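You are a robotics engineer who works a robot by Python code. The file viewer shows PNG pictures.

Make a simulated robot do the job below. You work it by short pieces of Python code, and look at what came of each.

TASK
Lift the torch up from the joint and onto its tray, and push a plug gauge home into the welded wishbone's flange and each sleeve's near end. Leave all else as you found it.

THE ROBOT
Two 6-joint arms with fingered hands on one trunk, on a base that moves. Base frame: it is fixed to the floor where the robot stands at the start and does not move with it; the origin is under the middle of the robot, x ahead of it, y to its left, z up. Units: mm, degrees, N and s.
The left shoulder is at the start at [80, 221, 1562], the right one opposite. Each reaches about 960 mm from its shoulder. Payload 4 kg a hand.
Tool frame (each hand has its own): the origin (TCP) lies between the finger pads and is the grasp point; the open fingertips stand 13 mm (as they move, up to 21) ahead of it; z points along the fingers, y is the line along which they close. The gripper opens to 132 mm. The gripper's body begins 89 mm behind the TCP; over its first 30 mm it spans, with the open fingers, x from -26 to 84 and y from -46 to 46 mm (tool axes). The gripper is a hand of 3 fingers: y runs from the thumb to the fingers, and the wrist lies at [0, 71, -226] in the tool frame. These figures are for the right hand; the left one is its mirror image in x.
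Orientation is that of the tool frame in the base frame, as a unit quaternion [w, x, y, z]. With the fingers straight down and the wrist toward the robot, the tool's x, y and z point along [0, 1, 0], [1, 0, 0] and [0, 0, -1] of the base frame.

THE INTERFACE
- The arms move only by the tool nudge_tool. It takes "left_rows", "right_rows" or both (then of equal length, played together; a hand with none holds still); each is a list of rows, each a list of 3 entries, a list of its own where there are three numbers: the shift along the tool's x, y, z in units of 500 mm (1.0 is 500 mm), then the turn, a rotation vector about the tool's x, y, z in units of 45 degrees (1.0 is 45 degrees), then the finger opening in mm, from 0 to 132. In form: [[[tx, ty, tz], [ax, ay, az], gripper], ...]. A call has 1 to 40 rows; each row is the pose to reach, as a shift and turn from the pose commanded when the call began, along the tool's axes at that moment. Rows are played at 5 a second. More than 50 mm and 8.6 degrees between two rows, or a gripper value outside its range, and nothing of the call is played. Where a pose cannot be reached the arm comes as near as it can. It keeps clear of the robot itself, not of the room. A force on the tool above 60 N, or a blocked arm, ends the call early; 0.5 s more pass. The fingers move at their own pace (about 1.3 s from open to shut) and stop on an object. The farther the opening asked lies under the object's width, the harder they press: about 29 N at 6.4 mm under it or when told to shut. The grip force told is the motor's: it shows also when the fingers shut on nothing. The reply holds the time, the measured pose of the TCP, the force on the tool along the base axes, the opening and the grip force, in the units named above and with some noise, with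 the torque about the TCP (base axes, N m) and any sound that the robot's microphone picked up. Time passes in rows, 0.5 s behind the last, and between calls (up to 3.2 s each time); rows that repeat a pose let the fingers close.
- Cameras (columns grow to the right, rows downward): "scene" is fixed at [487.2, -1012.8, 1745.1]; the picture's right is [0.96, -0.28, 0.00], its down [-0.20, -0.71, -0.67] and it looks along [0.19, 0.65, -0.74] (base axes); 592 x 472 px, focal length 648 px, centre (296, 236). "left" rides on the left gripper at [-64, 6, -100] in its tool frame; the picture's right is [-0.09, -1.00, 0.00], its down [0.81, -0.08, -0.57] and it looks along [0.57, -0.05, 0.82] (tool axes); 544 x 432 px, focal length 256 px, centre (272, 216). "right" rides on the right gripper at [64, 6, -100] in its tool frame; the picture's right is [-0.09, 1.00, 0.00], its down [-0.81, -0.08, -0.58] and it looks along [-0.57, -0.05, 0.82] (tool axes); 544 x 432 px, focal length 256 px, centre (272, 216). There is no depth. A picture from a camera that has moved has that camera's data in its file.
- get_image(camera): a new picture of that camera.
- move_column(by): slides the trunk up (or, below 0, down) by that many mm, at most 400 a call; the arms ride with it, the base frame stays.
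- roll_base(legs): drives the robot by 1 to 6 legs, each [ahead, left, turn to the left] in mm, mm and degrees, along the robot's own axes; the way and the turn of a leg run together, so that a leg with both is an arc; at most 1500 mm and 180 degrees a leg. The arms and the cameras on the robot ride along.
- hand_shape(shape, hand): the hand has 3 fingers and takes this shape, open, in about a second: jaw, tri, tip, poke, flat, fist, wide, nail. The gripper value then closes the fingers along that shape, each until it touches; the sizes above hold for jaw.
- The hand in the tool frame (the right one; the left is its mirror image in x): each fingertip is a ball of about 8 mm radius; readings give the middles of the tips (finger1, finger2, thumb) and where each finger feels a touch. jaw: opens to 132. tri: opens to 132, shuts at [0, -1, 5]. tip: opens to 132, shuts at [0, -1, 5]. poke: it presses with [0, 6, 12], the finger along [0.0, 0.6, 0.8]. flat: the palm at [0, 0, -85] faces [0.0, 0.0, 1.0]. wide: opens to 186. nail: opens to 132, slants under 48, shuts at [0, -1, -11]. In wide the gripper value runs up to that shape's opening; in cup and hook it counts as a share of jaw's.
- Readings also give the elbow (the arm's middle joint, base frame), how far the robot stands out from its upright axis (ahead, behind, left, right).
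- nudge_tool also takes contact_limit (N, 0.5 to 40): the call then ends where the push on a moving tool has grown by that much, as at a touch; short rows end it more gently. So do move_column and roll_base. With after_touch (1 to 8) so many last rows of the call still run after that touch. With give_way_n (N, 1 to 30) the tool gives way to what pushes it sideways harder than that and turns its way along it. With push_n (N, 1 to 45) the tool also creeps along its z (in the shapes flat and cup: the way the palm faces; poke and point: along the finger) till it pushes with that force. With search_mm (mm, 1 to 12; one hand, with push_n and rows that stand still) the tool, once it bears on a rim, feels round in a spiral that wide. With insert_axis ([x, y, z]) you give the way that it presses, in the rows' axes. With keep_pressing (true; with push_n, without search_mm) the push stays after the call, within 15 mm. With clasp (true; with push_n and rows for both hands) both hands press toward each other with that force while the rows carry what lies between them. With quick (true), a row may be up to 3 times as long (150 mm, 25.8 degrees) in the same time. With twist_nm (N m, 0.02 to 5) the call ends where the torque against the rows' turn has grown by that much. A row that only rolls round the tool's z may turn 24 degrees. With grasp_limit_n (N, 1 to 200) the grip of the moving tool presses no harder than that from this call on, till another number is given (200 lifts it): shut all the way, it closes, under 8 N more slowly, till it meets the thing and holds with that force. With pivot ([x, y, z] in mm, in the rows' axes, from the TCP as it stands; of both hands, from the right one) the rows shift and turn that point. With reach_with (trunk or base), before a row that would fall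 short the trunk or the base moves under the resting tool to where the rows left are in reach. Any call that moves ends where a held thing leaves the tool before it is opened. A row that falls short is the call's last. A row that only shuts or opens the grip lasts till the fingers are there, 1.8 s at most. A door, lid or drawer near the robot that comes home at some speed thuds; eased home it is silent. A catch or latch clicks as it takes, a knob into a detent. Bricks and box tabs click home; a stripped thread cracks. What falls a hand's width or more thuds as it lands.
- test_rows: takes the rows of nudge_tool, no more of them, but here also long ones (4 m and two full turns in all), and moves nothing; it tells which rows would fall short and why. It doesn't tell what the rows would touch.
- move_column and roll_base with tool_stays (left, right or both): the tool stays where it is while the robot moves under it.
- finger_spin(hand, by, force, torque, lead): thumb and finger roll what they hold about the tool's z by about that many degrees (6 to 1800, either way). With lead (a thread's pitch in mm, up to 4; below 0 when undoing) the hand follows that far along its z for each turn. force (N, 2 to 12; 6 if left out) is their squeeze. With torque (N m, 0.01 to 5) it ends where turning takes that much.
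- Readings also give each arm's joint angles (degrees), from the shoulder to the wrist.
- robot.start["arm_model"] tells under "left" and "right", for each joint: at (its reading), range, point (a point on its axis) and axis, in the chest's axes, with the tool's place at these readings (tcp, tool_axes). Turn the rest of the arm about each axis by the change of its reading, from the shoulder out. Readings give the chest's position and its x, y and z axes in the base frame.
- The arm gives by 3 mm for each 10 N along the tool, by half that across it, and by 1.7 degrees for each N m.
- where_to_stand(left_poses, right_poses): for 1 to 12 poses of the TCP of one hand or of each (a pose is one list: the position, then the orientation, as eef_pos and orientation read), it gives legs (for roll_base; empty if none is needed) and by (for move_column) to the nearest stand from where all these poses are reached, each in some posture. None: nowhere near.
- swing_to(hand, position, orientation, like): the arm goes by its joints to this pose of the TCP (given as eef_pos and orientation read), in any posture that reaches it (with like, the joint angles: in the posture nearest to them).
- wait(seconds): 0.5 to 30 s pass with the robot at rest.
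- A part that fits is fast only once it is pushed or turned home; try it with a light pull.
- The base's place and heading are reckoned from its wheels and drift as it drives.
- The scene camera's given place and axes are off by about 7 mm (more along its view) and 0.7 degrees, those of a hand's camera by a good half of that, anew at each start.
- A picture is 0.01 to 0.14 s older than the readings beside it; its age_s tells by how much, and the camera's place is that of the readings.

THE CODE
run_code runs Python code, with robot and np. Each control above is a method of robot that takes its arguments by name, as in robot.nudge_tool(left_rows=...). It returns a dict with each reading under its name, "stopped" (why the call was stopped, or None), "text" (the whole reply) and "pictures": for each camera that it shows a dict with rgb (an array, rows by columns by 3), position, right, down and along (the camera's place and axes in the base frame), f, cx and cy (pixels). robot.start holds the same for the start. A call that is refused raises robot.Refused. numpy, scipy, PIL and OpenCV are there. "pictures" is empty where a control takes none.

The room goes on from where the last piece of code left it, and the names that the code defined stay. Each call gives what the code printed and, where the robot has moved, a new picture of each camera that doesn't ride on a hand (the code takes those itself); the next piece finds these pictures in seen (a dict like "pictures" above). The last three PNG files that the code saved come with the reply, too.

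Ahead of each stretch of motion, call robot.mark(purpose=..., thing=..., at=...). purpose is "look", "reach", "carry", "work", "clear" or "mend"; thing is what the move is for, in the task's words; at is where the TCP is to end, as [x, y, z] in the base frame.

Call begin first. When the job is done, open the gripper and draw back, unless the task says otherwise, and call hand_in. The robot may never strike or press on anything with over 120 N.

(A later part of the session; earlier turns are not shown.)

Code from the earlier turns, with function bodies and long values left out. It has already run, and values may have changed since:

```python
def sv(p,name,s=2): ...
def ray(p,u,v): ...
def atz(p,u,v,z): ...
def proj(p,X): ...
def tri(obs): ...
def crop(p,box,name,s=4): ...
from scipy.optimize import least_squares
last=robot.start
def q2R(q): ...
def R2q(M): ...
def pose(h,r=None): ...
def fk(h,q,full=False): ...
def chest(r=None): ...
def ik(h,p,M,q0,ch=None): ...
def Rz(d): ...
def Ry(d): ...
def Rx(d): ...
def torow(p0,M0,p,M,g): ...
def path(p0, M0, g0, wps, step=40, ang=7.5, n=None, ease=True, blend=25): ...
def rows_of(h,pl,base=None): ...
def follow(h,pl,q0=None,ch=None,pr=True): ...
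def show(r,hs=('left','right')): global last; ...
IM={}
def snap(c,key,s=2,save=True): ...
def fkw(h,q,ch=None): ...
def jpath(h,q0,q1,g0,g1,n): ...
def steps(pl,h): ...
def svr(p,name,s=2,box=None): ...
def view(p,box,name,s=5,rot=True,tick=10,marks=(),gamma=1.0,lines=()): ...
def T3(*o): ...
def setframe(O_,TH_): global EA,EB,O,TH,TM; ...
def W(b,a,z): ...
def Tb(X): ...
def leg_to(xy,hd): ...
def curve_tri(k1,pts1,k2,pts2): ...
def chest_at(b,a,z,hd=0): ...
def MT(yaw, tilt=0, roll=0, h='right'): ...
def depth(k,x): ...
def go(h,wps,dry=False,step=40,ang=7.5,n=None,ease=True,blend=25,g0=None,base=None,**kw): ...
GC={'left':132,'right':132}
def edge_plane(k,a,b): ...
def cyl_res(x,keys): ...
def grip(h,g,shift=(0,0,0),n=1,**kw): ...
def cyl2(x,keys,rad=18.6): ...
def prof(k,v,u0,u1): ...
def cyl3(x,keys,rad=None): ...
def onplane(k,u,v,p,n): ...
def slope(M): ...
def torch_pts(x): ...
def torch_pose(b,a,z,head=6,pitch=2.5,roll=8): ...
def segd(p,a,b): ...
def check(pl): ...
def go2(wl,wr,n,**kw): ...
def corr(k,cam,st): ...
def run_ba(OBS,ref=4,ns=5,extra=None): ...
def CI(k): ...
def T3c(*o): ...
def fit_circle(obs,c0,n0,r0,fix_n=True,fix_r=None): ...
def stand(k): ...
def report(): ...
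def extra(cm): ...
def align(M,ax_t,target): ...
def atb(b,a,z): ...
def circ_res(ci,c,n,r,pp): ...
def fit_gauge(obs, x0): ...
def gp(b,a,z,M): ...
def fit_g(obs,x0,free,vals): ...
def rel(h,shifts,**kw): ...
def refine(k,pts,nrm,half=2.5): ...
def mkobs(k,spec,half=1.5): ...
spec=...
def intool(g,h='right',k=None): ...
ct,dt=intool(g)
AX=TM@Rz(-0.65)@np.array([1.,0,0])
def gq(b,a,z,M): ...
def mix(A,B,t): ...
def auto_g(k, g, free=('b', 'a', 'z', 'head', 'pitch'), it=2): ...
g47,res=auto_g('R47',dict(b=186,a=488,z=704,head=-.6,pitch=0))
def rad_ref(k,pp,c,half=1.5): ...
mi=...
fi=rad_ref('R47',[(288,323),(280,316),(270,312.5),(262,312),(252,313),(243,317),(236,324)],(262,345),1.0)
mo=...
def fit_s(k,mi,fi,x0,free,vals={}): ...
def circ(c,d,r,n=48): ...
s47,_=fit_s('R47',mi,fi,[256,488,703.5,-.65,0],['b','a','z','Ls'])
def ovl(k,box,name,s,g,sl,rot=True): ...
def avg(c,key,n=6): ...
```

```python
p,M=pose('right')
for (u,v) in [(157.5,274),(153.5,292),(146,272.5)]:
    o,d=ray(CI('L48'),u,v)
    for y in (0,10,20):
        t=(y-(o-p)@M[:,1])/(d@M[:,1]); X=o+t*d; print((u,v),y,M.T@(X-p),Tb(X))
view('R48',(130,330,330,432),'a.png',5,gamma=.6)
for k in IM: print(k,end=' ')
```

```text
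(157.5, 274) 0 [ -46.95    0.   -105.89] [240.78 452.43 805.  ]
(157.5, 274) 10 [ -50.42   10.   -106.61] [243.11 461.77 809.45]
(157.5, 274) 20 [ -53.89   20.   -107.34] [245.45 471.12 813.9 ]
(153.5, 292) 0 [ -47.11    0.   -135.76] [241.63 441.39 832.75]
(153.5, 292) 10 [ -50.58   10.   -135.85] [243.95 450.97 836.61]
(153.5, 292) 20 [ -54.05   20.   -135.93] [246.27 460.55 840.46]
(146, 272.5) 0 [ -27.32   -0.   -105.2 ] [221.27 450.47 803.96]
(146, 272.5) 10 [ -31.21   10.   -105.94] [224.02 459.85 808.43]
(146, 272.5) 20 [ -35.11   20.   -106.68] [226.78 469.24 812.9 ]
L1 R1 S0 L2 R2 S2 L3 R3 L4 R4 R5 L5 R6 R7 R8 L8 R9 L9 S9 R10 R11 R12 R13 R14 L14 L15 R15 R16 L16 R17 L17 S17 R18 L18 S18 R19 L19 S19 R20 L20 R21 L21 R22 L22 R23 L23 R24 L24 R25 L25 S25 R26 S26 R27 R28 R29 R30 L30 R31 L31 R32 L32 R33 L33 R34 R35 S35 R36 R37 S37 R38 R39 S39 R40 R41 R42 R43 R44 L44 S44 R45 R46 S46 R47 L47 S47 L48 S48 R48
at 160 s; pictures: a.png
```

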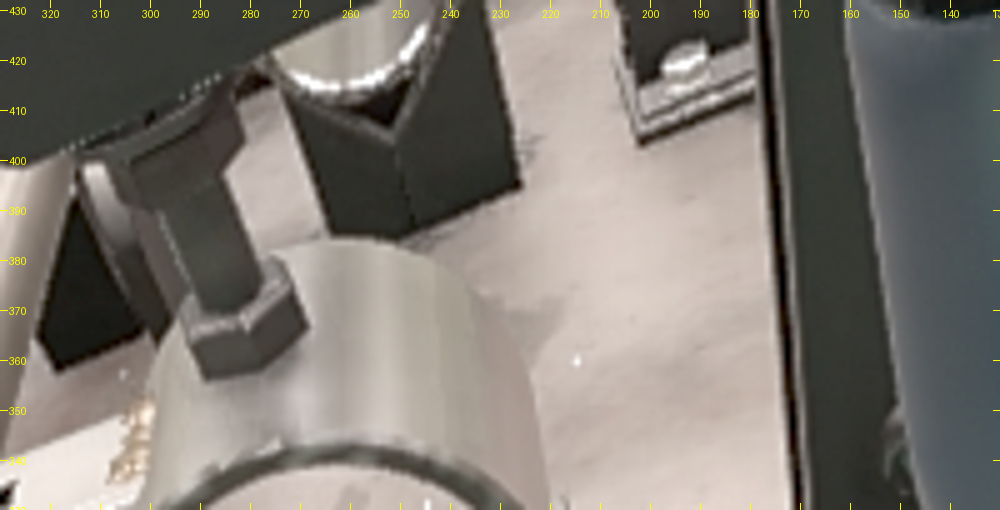

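```python
def shift_front(db,da,dz,dyaw=0,dpitch=0,h='right'):
    p,M=pose(h); f=p+M@(ct+37*dt); Rr=TM@Rz(dyaw)@Ry(dpitch)@TM.T
    M2=Rr@M; f2=f+TM@np.array([db,da,dz],float); return f2-M2@(ct+37*dt),M2
p1,M1=shift_front(14,-4.0,3,1.0); p2,M2=shift_front(30.5,-4.0,3,1.0)
robot.mark(purpose='carry',thing='plug gauge',at=[float(x) for x in p2])
r=go('right',[(p1,M1,0),(p2,M2,0)],n=5,blend=5,contact_limit=4)
snap('right','R49',save=False); snap('left','L49',save=False); snap('scene','S49',save=False)
view('R49',(200,180,340,350),'a.png',6,tick=10,gamma=.8)
view('L49',(145,190,215,245),'b.png',14,gamma=.7,tick=5)
view('S49',(495,270,560,330),'c.png',14,rot=False,gamma=.7,tick=5)
```

```text
t 161.4 stopped: None | base [1011.8, 119.3, -49.6]
right pos [1105.7, -363.9, 709.3] q [0.076, 0.359, 0.914, 0.173] F [0.3, -0.2, -5.4] T [0.01, 0.03, 0.02] w 36.3 gf 29.5 J [6.5, -4.8, 0.0, 110.1, -17.9, -99.6, -106.6]
  >> right_touch: [[10.2, 13.3, 2.8], [-10.7, 20.6, 5.0], [0.0, -23.2, 2.2]]
  >> right joints allow a turn about the tool's z of: [20.0, -60.0]
  table pos [221.74 482.95 709.3 ]  aim [222.25 481.78 708.7 ]
at 161 s; pictures: scene, a.png, b.png, c.png
```

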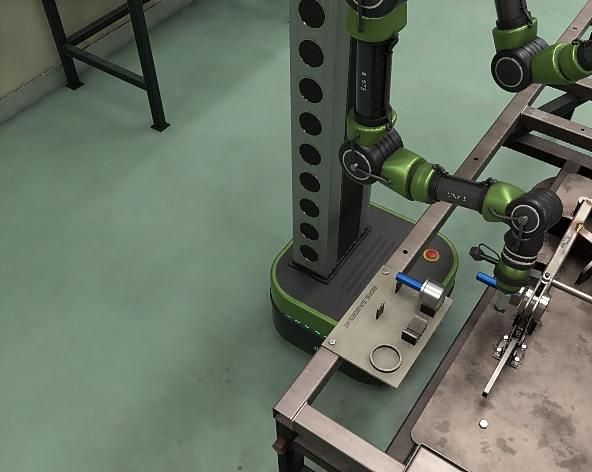

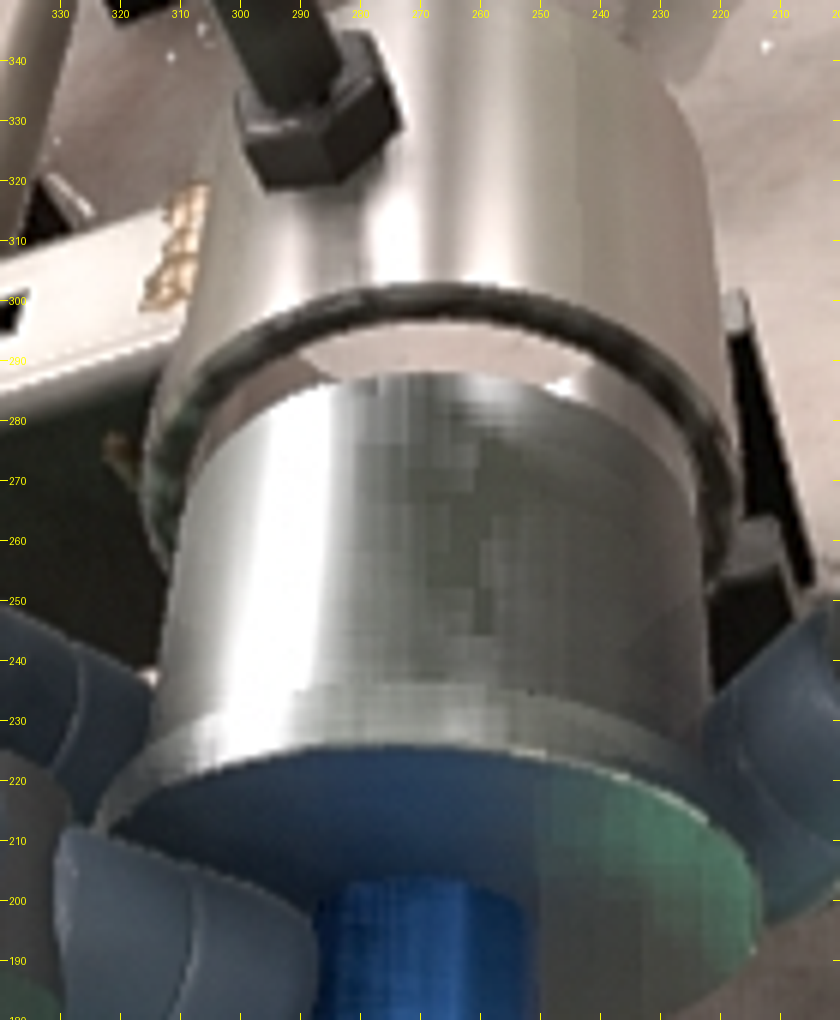

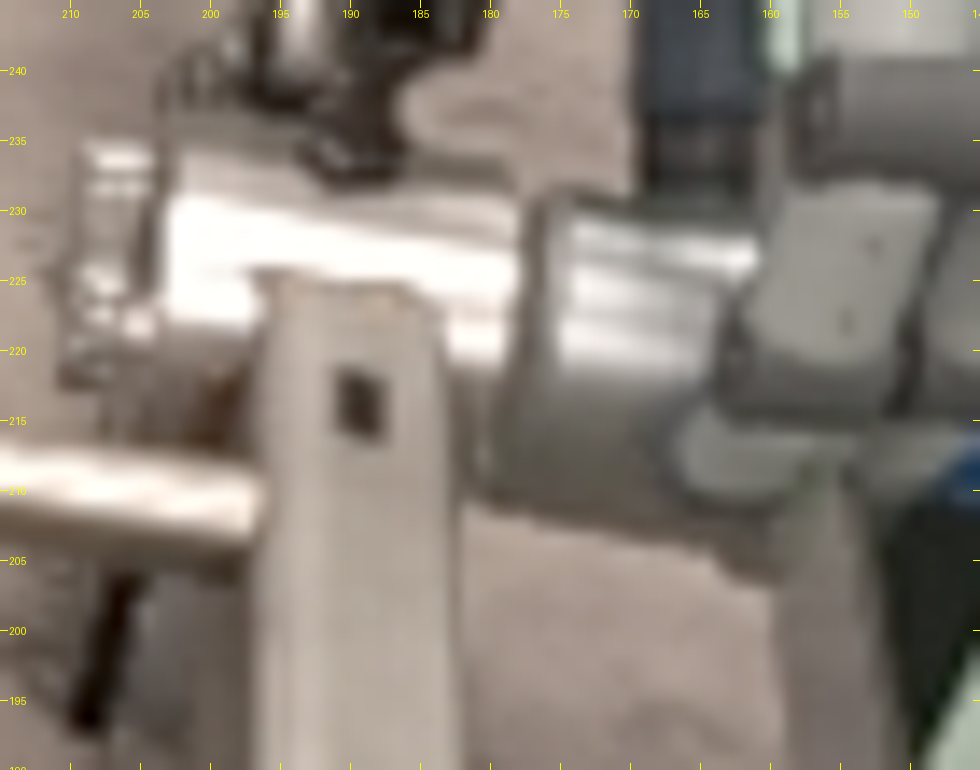

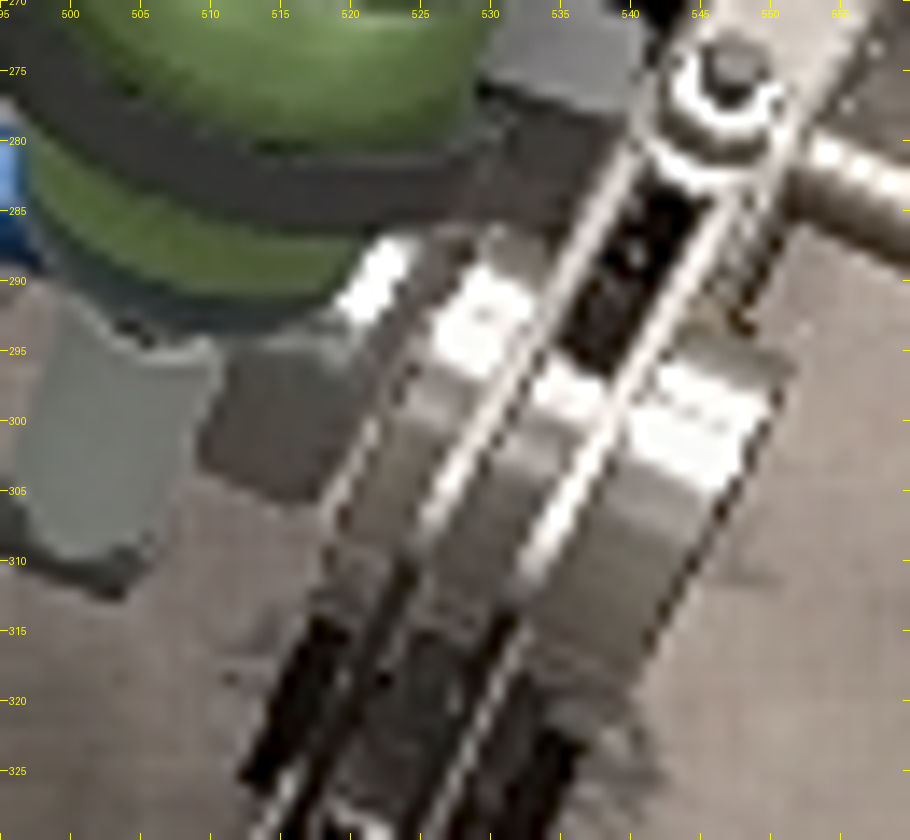

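```python
g49,res=auto_g('R49',dict(b=217,a=484,z=705,head=-.6,pitch=0)); print(g49,res)
mi49=rad_ref('R49',[(268,297),(280,296),(290,292),(300,285),(307,277),(255,295.5),(243,291.5),(232,283),(225.5,274)],(266,262),1.0)
mo49=rad_ref('R49',[(268,303),(283,301),(295,296),(305,289),(314,277),(316,265),(252,301),(238,295),(226,286),(218,274),(217,262)],(266,262),1.0)
print(fit_s('R49',mi49,None,[257,483,706,-.65,0],['b','a','z']))
print(fit_circle({'R49':mi49,'R47':mi},[257,483,706],[1,-.011,0],23.5))
print(fit_circle({'R49':mo49,'R47':mo},[257,483,706],[1,-.011,0],26.5))
c=W(g49['b'],g49['a'],g49['z']); d=TM@Rz(g49['head'])@Ry(g49['pitch'])@[1,0,0]; print('front',Tb(c+37*d))
```

```text
{'b': 216.66, 'a': 483.89, 'z': 702.91, 'head': -0.83, 'pitch': -0.64, 'rc': 26.0, 'rh': 8.9, 'L': 57.0, 'rp': 23.45, 'F': 36.96} [ 0.8  0.1 -0.1 -0.3  0.7 -1.  -1.  -0.1 -0.2  0.2  0.2  0.3  0.3 -0.
 -0.  -0.1  0.1 -0.4 -0.1 -0.1  0.  -0.2 -0.1  0.4  0.  -0.2 -0.   0.4
  0.5  0.3  0.2  0.4  0.3  0.6  0.6  0.2]
({'b': 256.55, 'a': 482.38, 'z': 705.21, 'head': -0.65, 'pitch': 0.0, 'ri': 23.5, 'Ls': 47.0}, array([ 0.1,  0.2,  0.1, -0.4,  0.2, -0.1, -0.1,  0. ,  0. ]))
(array([250.16, 480.59, 711.59,  22.17,   0.  ,   0.  ,   0.  ]), np.float64(1.82))
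(array([255.09, 482.3 , 706.93,  26.57,   0.  ,   0.  ,   0.  ]), np.float64(2.54))
front [253.65 483.35 703.32]
at 161 s; pictures: none, as the robot has not moved
```

```python
p2,M2=shift_front(18,-0.4,-0.2)
robot.mark(purpose='work',thing='plug gauge into the sleeve',at=[float(x) for x in p2])
r=go('right',[(p2,M2,0)],n=8,ease=False,contact_limit=6)
snap('right','R50',save=False); snap('left','L50',save=False); snap('scene','S50',save=False)
view('R50',(190,170,350,350),'a.png',5,tick=10,gamma=.8)
view('L50',(145,190,215,265),'b.png',12,gamma=.7,tick=5)
print(last['right_fingertips'])
```

```text
t 163.0 stopped: stopped in row 5 (right hand): the force on the tool changed by as much as was asked; the commanded pose now lies on the row's line, as far along as the tool got | base [1011.9, 119.3, -49.6]
right pos [1108.9, -368.8, 707.7] q [0.076, 0.359, 0.914, 0.173] F [1.0, 1.5, -7.0] T [0.0, 0.06, 0.02] w 35.6 gf 29.0 J [6.5, -3.9, 0.0, 109.1, -17.9, -99.5, -106.6]
  >> right_touch: [[10.0, 12.8, 2.7], [-10.6, 21.8, 5.2], [0.2, -22.6, 2.3]]
  >> right joints allow a turn about the tool's z of: [20.0, -60.0]
  >> stopped in row 5 (right hand): the force on the tool changed by as much as was asked; the commanded pose now lies on the row's line, as far along as the tool got
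  table pos [227.55 482.31 707.7 ]  aim [239.74 482.55 709.1 ]
[[11.4, 16.6, 3.8], [-11.2, 25.9, 5.2], [0.0, -26.1, 2.0]]
at 163 s; pictures: scene, a.png, b.png
```

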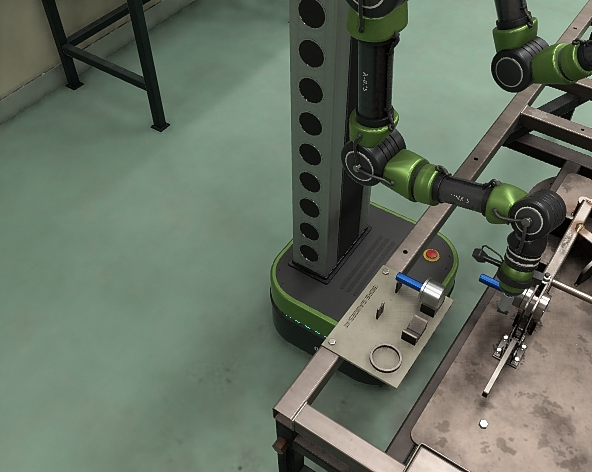

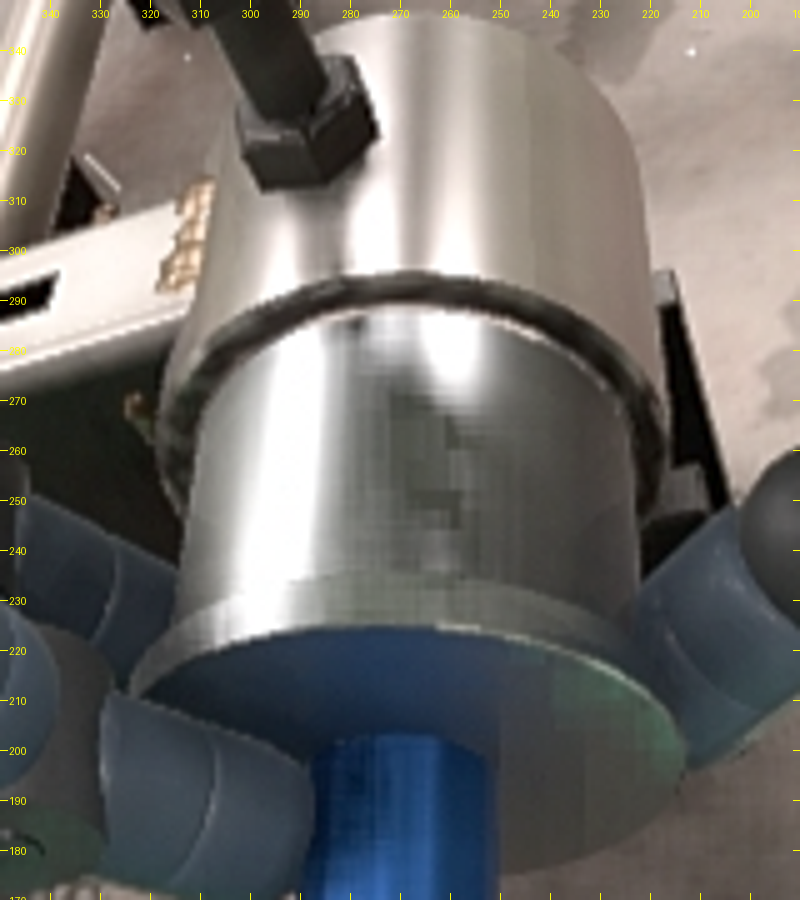

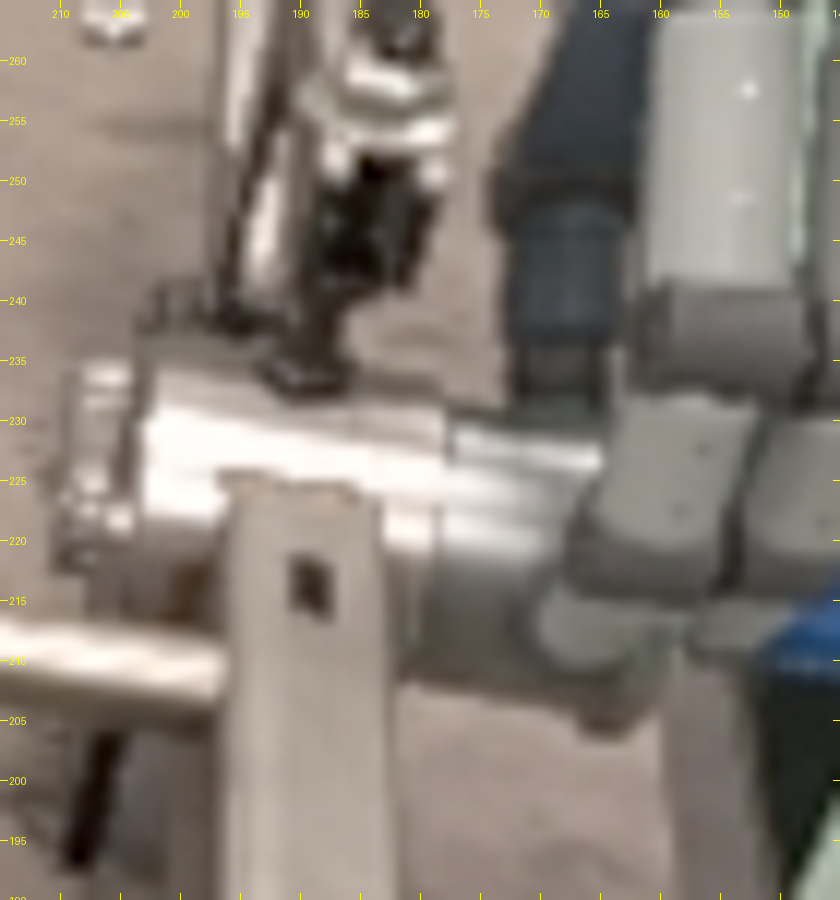

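```python
p,M=pose('right'); ax=M.T@AX
robot.mark(purpose='work',thing='plug gauge into the sleeve',at=[float(x) for x in p+12*AX])
r=rel('right',[((0,0,0),0)]*2,push_n=10,search_mm=3,insert_axis=[float(x) for x in ax])
snap('right','R51',save=False); snap('left','L51',save=False)
view('R51',(190,170,350,350),'a.png',5,tick=10,gamma=.8)
view('L51',(145,190,215,265),'b.png',12,gamma=.7,tick=5)
print(TM.T@np.array(last['right_force']))
```

```text
t 168.2 stopped: stopped in row 2 (right hand): it sank and bears again, or is held from two sides; the commanded pose is now the measured one | base [1011.9, 119.2, -49.6]
right pos [1119.8, -383.2, 705.8] q [0.083, 0.314, 0.93, 0.171] F [-2.1, 1.8, -3.8] T [0.02, 0.11, -0.16] w 35.2 gf 28.9 J [6.4, -1.9, 0.0, 106.6, -16.7, -96.0, -110.8]
  >> right_touch: [[11.6, 11.0, 3.1], [-11.3, 21.3, 3.6], [-1.3, -23.7, 3.1]]
  >> right joints allow a turn about the tool's z of: [30.0, -60.0]
  >> the right tool went since the first touch: [11.4, -14.0, -1.5]
  >> stopped in row 2 (right hand): it sank and bears again, or is held from two sides; the commanded pose is now the measured one
[245.6  481.56 705.8 ] [[11.4, 16.6, 3.8], [-12.2, 26.2, 3.4], [-0.5, -26.8, 2.9]]
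[-2.72 -0.48 -3.8 ]
at 168 s; pictures: scene, a.png, b.png
```

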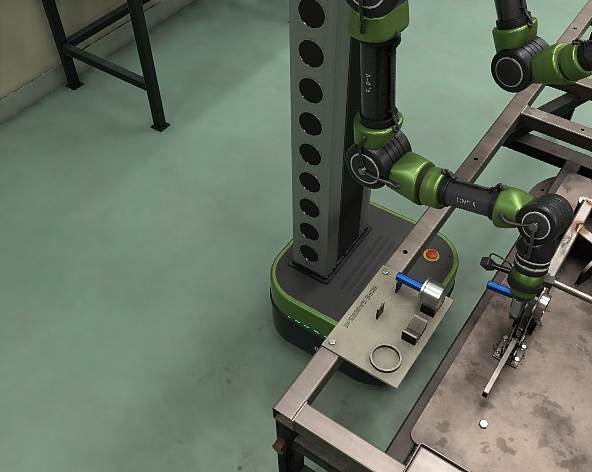

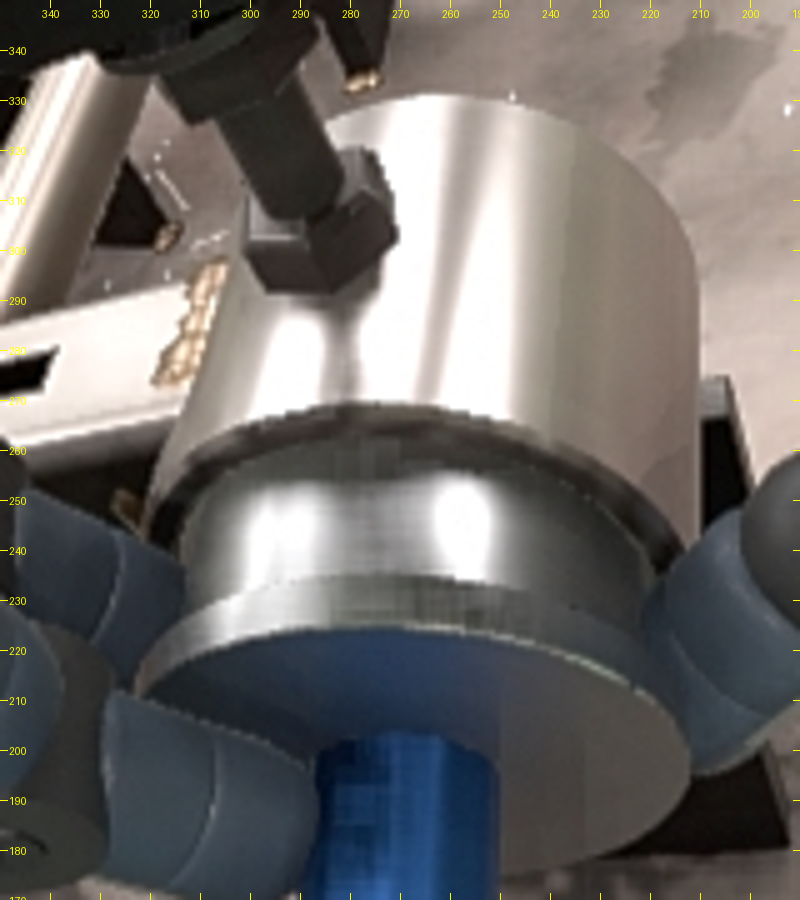

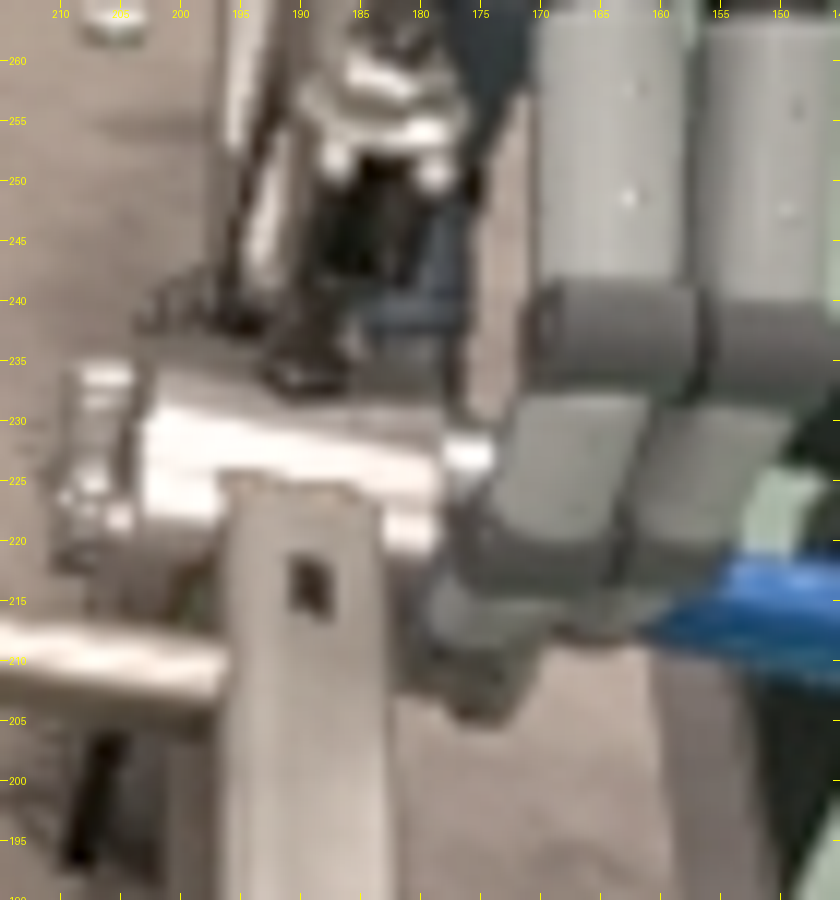

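```python
snap('scene','S51',save=False)
view('R51',(0,100,544,432),'a.png',2,tick=20,gamma=.6)
view('S51',(470,250,570,370),'b.png',9,rot=False,gamma=.6,tick=10)
p,M=pose('right'); print(TM.T@M)
g51,res=auto_g('R51',dict(b=237,a=484,z=705,head=3,pitch=0),); print(g51,res)
```

```text
[[-0.97 -0.22 -0.04]
 [-0.22  0.9   0.37]
 [-0.05  0.37 -0.93]]
{'b': 239.14, 'a': 483.23, 'z': 703.8, 'head': 4.79, 'pitch': -2.86, 'rc': 26.0, 'rh': 8.9, 'L': 57.0, 'rp': 23.45, 'F': 36.96} [-0.6  0.5  0.7  0.5  0.   0.1 -0.3 -0.7 -1.5 -1.3 -0.3  0.5 -1.1 -0.7
  0.1  0.9  1.1  1.5  0.5 -0.4 -0.8 -0.6 -1.2 -0.4 -0.9  1.  -0.5  0.1
 -1.6 -2.8 -2.7  0.1]
at 168 s; pictures: a.png, b.png
```

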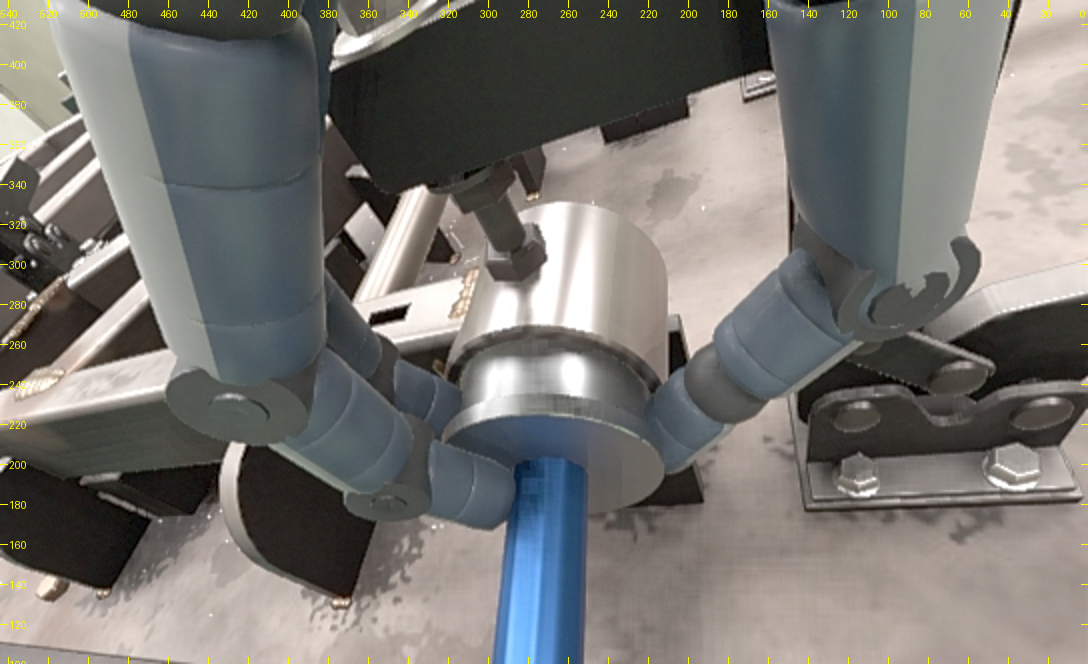

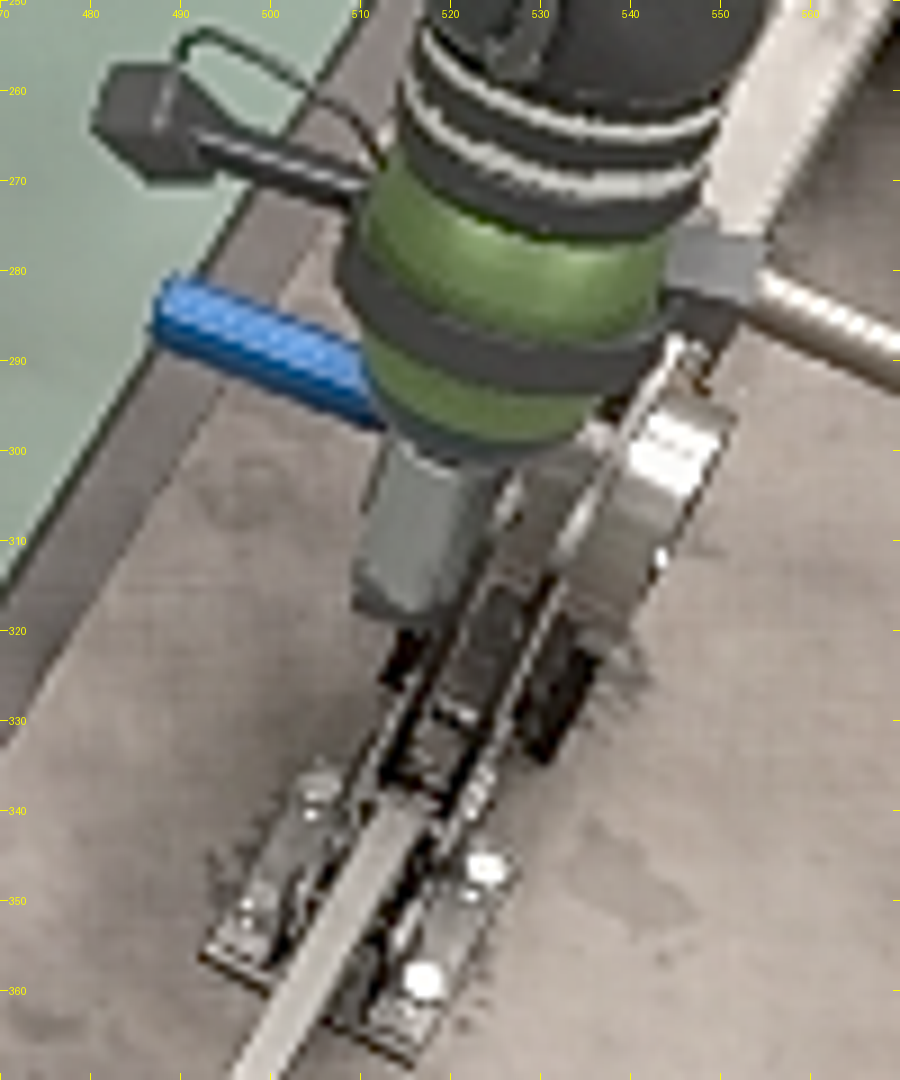

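```python
p,M=pose('right')
piv=p+M@np.array([-12.2,26.2,3.4])
def yawed(deg,back=0):
    Rr=Rz(deg); return piv+Rr@(p-piv)-back*AX, Rr@M
Mg=MT(89.35,0)@Rx(-22); print(TM.T@Mg)
def gpz(b,a,z,M,zz=4.5): return W(b,a,z)-M@np.array([0,-.7,zz])
pg=gpz(216.5,483.8,703.3,Mg)
pa,Ma=yawed(-3.0); pb,Mb=yawed(-4.0)
pl=[(pa,Ma,0),(pb,Mb,62),(pb,Mb,62)]+path(pb,Mb,62,[(pg,Mg,62)],n=4)
robot.mark(purpose='reach',thing='plug gauge handle',at=[float(x) for x in pg])
r=robot.nudge_tool(right_rows=rows_of('right',pl)); GC['right']=62; show(r,('right',)); print(Tb(pose('right')[0]),Tb(pg),last['right_fingertips'])
snap('right','R52',save=False); snap('left','L52',save=False)
view('R52',(170,60,370,360),'a.png',4,tick=10,gamma=.8)
view('L52',(125,190,215,265),'b.png',10,gamma=.7,tick=5)
```

```text
[[-1.    0.01  0.  ]
 [ 0.01  0.93  0.37]
 [ 0.    0.37 -0.93]]
t 170.0 stopped: None | base [1011.8, 119.3, -49.6]
right pos [1104.5, -360.3, 709.1] q [0.086, 0.418, 0.888, 0.17] F [-0.2, -0.2, 0.0] T [-0.01, 0.01, 0.03] w 62.1 gf 0.0 J [6.4, -5.4, 0.0, 110.6, -18.4, -102.1, -99.7]
  >> right joints allow a turn about the tool's z of: [20.0, -70.0]
[218.19 484.32 709.1 ] [216.49 482.76 707.73] [[12.8, 39.0, 3.6], [-11.8, 39.4, 5.8], [-0.1, -39.8, 4.4]]
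at 170 s; pictures: scene, a.png, b.png
```

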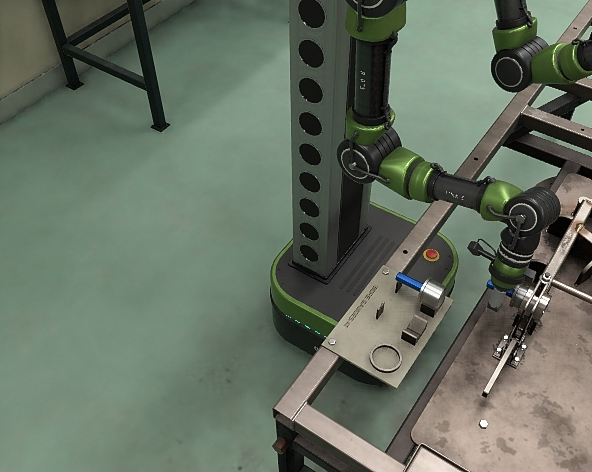

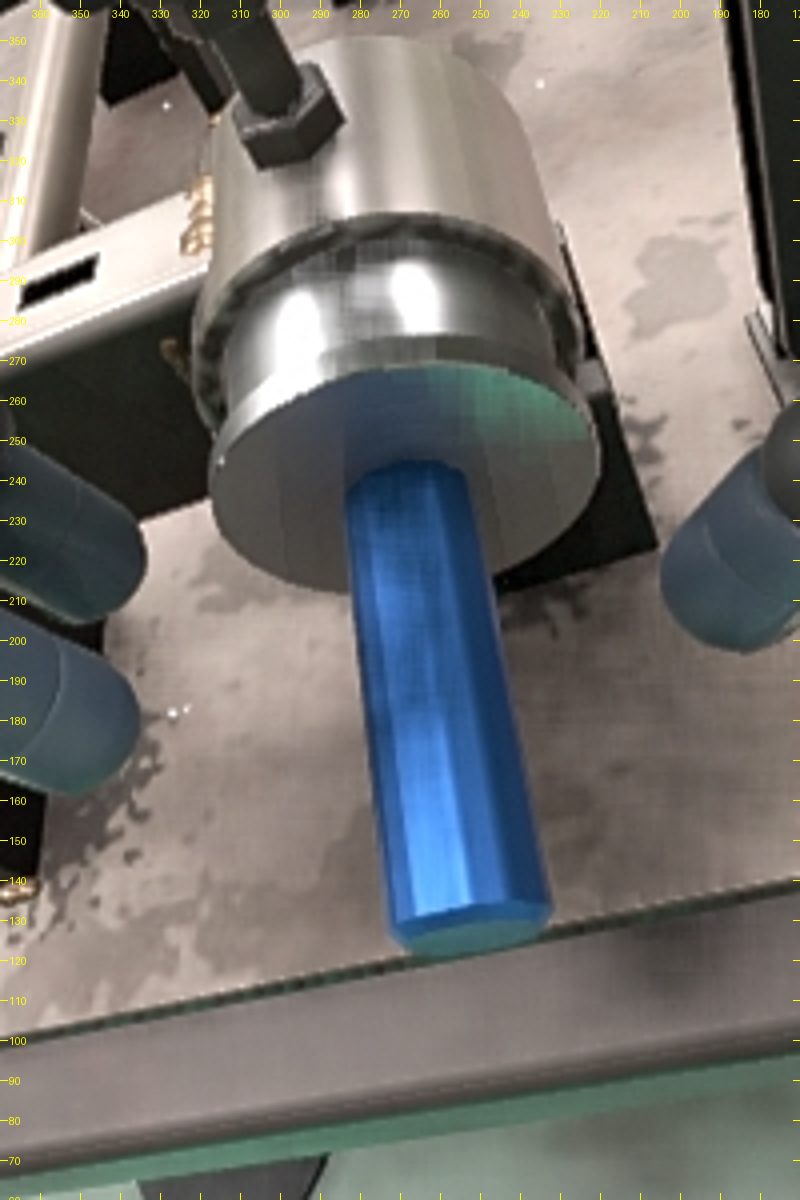

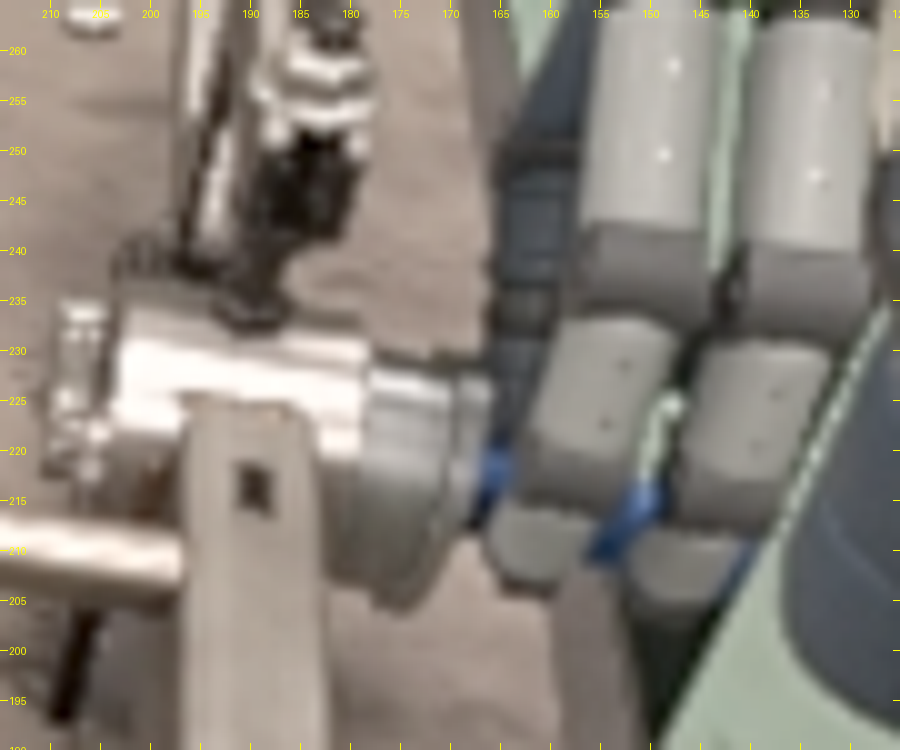

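```python
cc=rad_ref('R52',[(265,269),(285,265.5),(300,259),(313,248),(317.5,236),(312,224),(300,216),(288,212.7),(245,268),(230,262),(221,250),(222,238),(232,225),(243,218.5)],(269,241),1.5)
hs=[tuple(x) for x,_ in refine('R52',np.array([(283.3,230),(281,200),(277.5,170),(274,140),(251,232),(245,200),(239.5,170),(234,142)],float),[(1,0)]*8,1.5)]
g52,res=fit_g([('R52','collar',cc),('R52','hs',hs)],[238,483,703,0,0],['b','a','z','head','pitch'],dict(rc=26,rh=8.9,L=57)); print(g52,res)
def camtool(k,h='right'):
    # tool pose belonging to picture k (from its camera's nominal mount)
    return pose(h)
c_,d_=intool(g52); print(c_,d_,'axis at x=0',c_-d_*c_[0]/d_[0])
print(Tb(IM['R52']['position']),Tb(pose('right')[0]+pose('right')[1]@[64,6,-100]))
```

```text
{'b': 239.7, 'a': 484.81, 'z': 701.46, 'head': -0.43, 'pitch': -5.16, 'rc': 26.0, 'rh': 8.9, 'L': 57.0, 'rp': 23.45, 'F': 40.0} [ 0.8 -0.6  0.1  0.1 -1.4  0.5  0.4 -0.1 -0.9  0.6 -0.7 -0.  -0.2 -0.5
 -1.  -0.3 -0.3 -1.  -0.9 -1.6 -0.4  0.1]
[-21.42  -2.47   7.49] [-1.    0.02 -0.08] axis at x=0 [ 0.   -2.97  9.12]
[153.73 452.96 801.8 ] [153.17 452.52 803.4 ]
at 170 s; pictures: none, as the robot has not moved
```

```python
r=rel('right',[((0,-1.2,1.5),45),((0,-2,2.5),28),((0,-2,2.5),0),((0,-2,2.5),0)],grasp_limit_n=15)
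print(TM.T@np.array(last['right_force']))
snap('right','R53',save=False); view('R53',(170,60,370,360),'a.png',4,tick=10,gamma=.8)
```

```text
t 173.0 stopped: None | base [1011.8, 119.3, -49.6]
right pos [1102.8, -361.4, 704.2] q [0.086, 0.417, 0.889, 0.171] F [0.9, 2.1, 0.2] T [-0.02, -0.03, 0.07] w 15.4 gf 15.1 J [6.9, -5.6, 0.0, 110.1, -18.2, -101.3, -100.0]
  >> right_touch: [[10.6, 8.0, 5.4], [-12.6, 9.1, 5.1], [0.2, -8.7, 5.1]]
  >> right joints allow a turn about the tool's z of: [20.0, -70.0]
[217.96 482.31 704.2 ] [[12.2, 12.4, 4.5], [-12.2, 14.5, 5.1], [0.5, -15.1, 2.5]]
[-1.05  2.03  0.2 ]
at 173 s; pictures: scene, a.png
```

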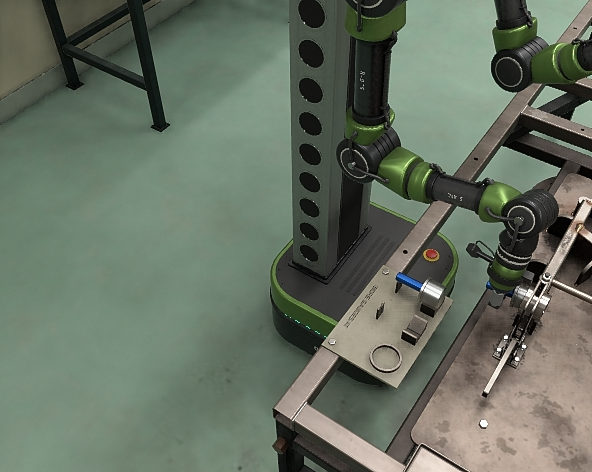

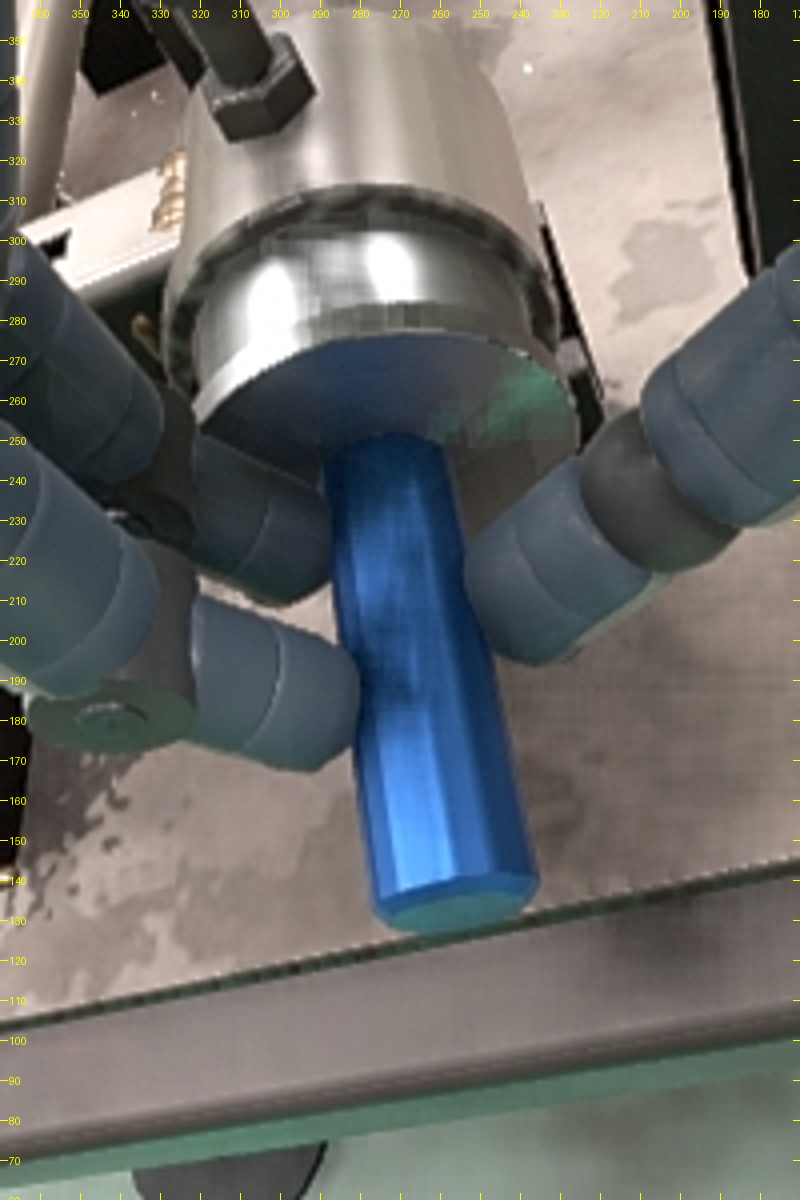

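```python
p,M=pose('right')
off=TM@np.array([0,0.8,2.3])
pl=[(p+off*min(1,(i+1)/2)+AX*s,M,0) for i,s in enumerate([1.5,4,7,10,12.5,15,17,19,21,23])]
robot.mark(purpose='work',thing='plug gauge into the sleeve',at=[float(x) for x in p+off+15*AX])
r=robot.nudge_tool(right_rows=rows_of('right',pl),contact_limit=15,grasp_limit_n=200); show(r,('right',)); print(Tb(pose('right')[0]),TM.T@np.array(last['right_force']))
snap('right','R54',save=False); snap('left','L54',save=False)
view('R54',(190,130,350,350),'a.png',5,tick=10,gamma=.8)
view('L54',(135,190,215,255),'b.png',12,gamma=.7,tick=5)
```

```text
t 175.7 stopped: stopped in row 10 (right hand): the force on the tool changed by as much as was asked; the commanded pose now lies on the row's line, as far along as the tool got | base [1011.9, 119.1, -49.6]
right pos [1113.7, -374.0, 709.8] q [0.082, 0.418, 0.889, 0.17] F [-2.3, 0.4, 4.5] T [-0.05, -0.01, 0.02] w 14.6 gf 18.5 J [6.3, -2.7, 0.0, 108.0, -18.5, -102.5, -99.9]
  >> right_touch: [[12.2, 7.7, 5.8], [-13.1, 9.3, 4.1], [0.2, -6.9, 4.3]]
  >> right joints allow a turn about the tool's z of: [20.0, -70.0]
  >> stopped in row 10 (right hand): the force on the tool changed by as much as was asked; the commanded pose now lies on the row's line, as far along as the tool got
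[234.62 482.7  709.8 ] [-1.77 -1.52  4.5 ]
at 176 s; pictures: scene, a.png, b.png
```

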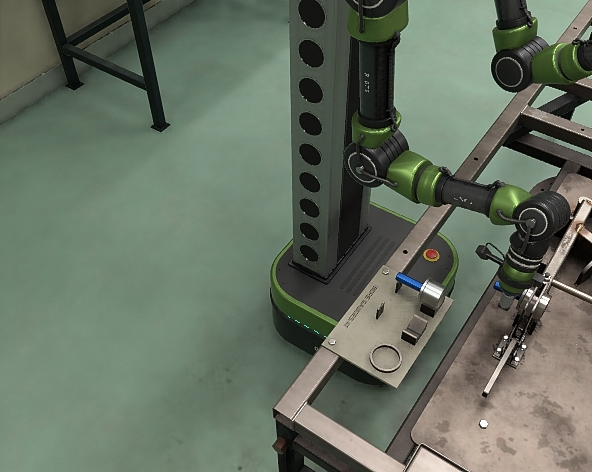

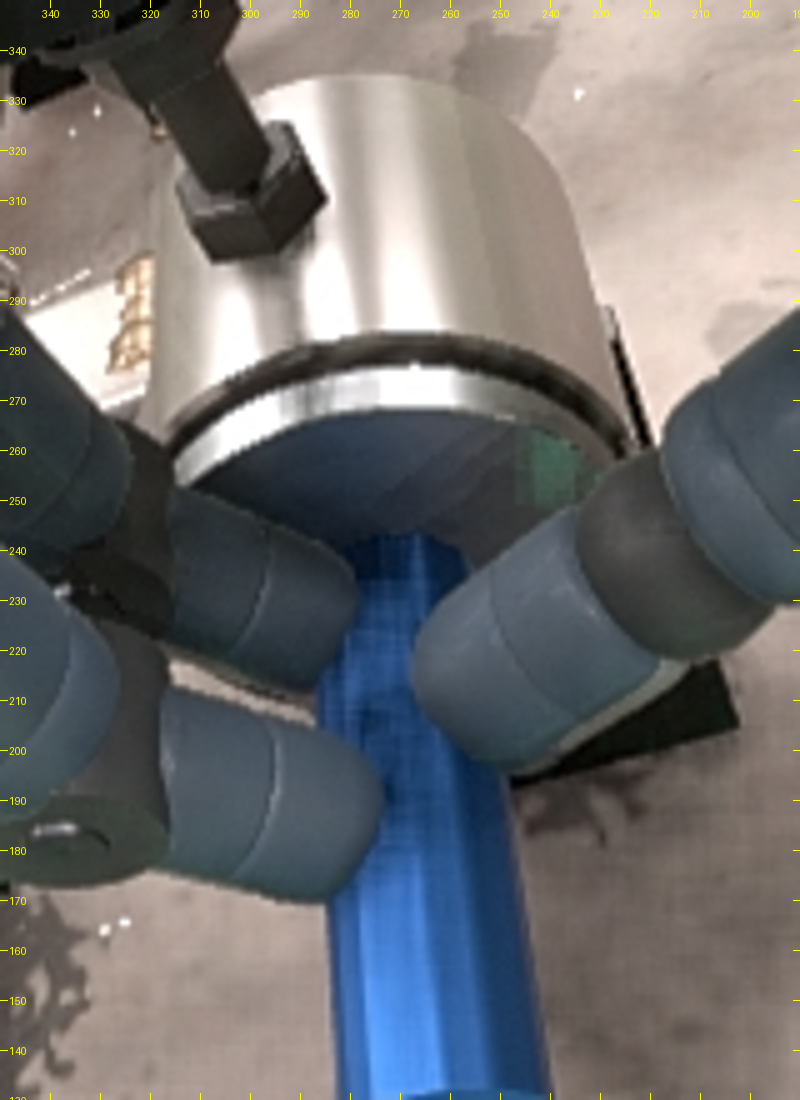

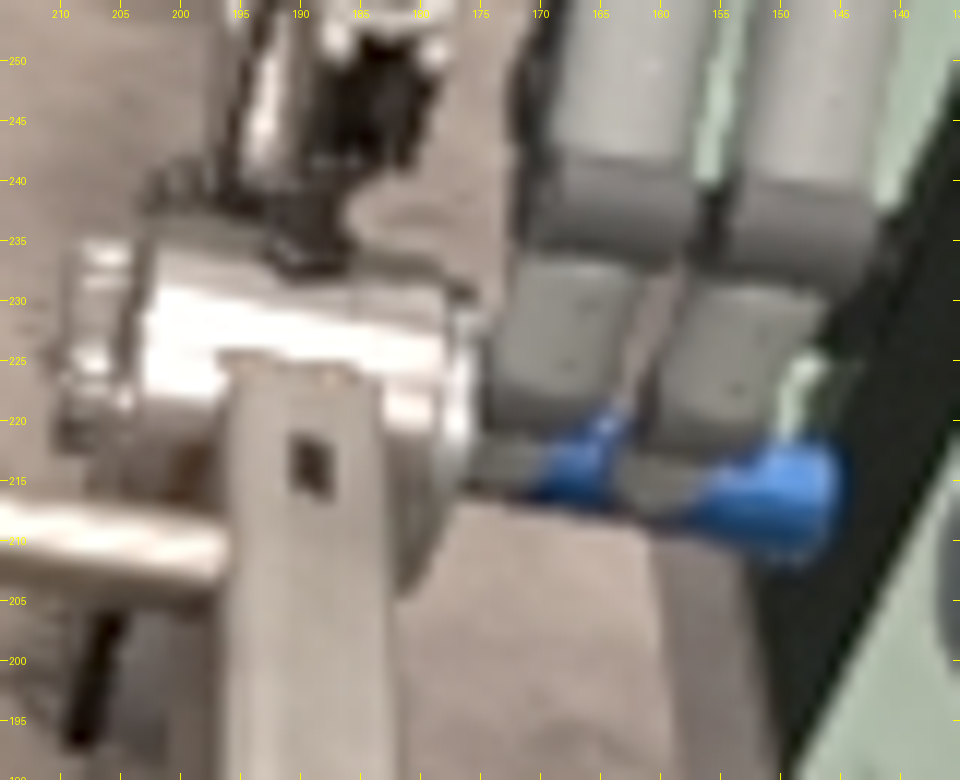

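```python
p,M=pose('right')
robot.mark(purpose='clear',thing='plug gauge',at=[float(x) for x in p])
r=rel('right',[((0,0,0),64),((0,0,0),64)])
snap('right','R55',save=False); snap('left','L55',save=False); snap('scene','S55',save=False)
view('R55',(205,190,335,320),'a.png',8,tick=10,gamma=.7)
view('L55',(145,195,205,245),'b.png',16,gamma=.7,tick=5)
view('S55',(480,260,560,335),'c.png',12,rot=False,gamma=.7,tick=5)
```

```text
t 178.2 stopped: None | base [1011.9, 119.3, -49.6]
right pos [1113.0, -373.8, 709.1] q [0.082, 0.419, 0.888, 0.171] F [-0.4, 0.7, -0.2] T [0.0, 0.07, -0.01] w 64.1 gf 0.0 J [6.3, -2.7, 0.0, 108.1, -18.5, -102.8, -99.8]
  >> right joints allow a turn about the tool's z of: [20.0, -70.0]
[234.02 482.29 709.1 ] [[12.4, 38.9, 5.1], [-11.7, 40.6, 4.7], [0.2, -41.5, 3.7]]
at 178 s; pictures: scene, a.png, b.png, c.png
```

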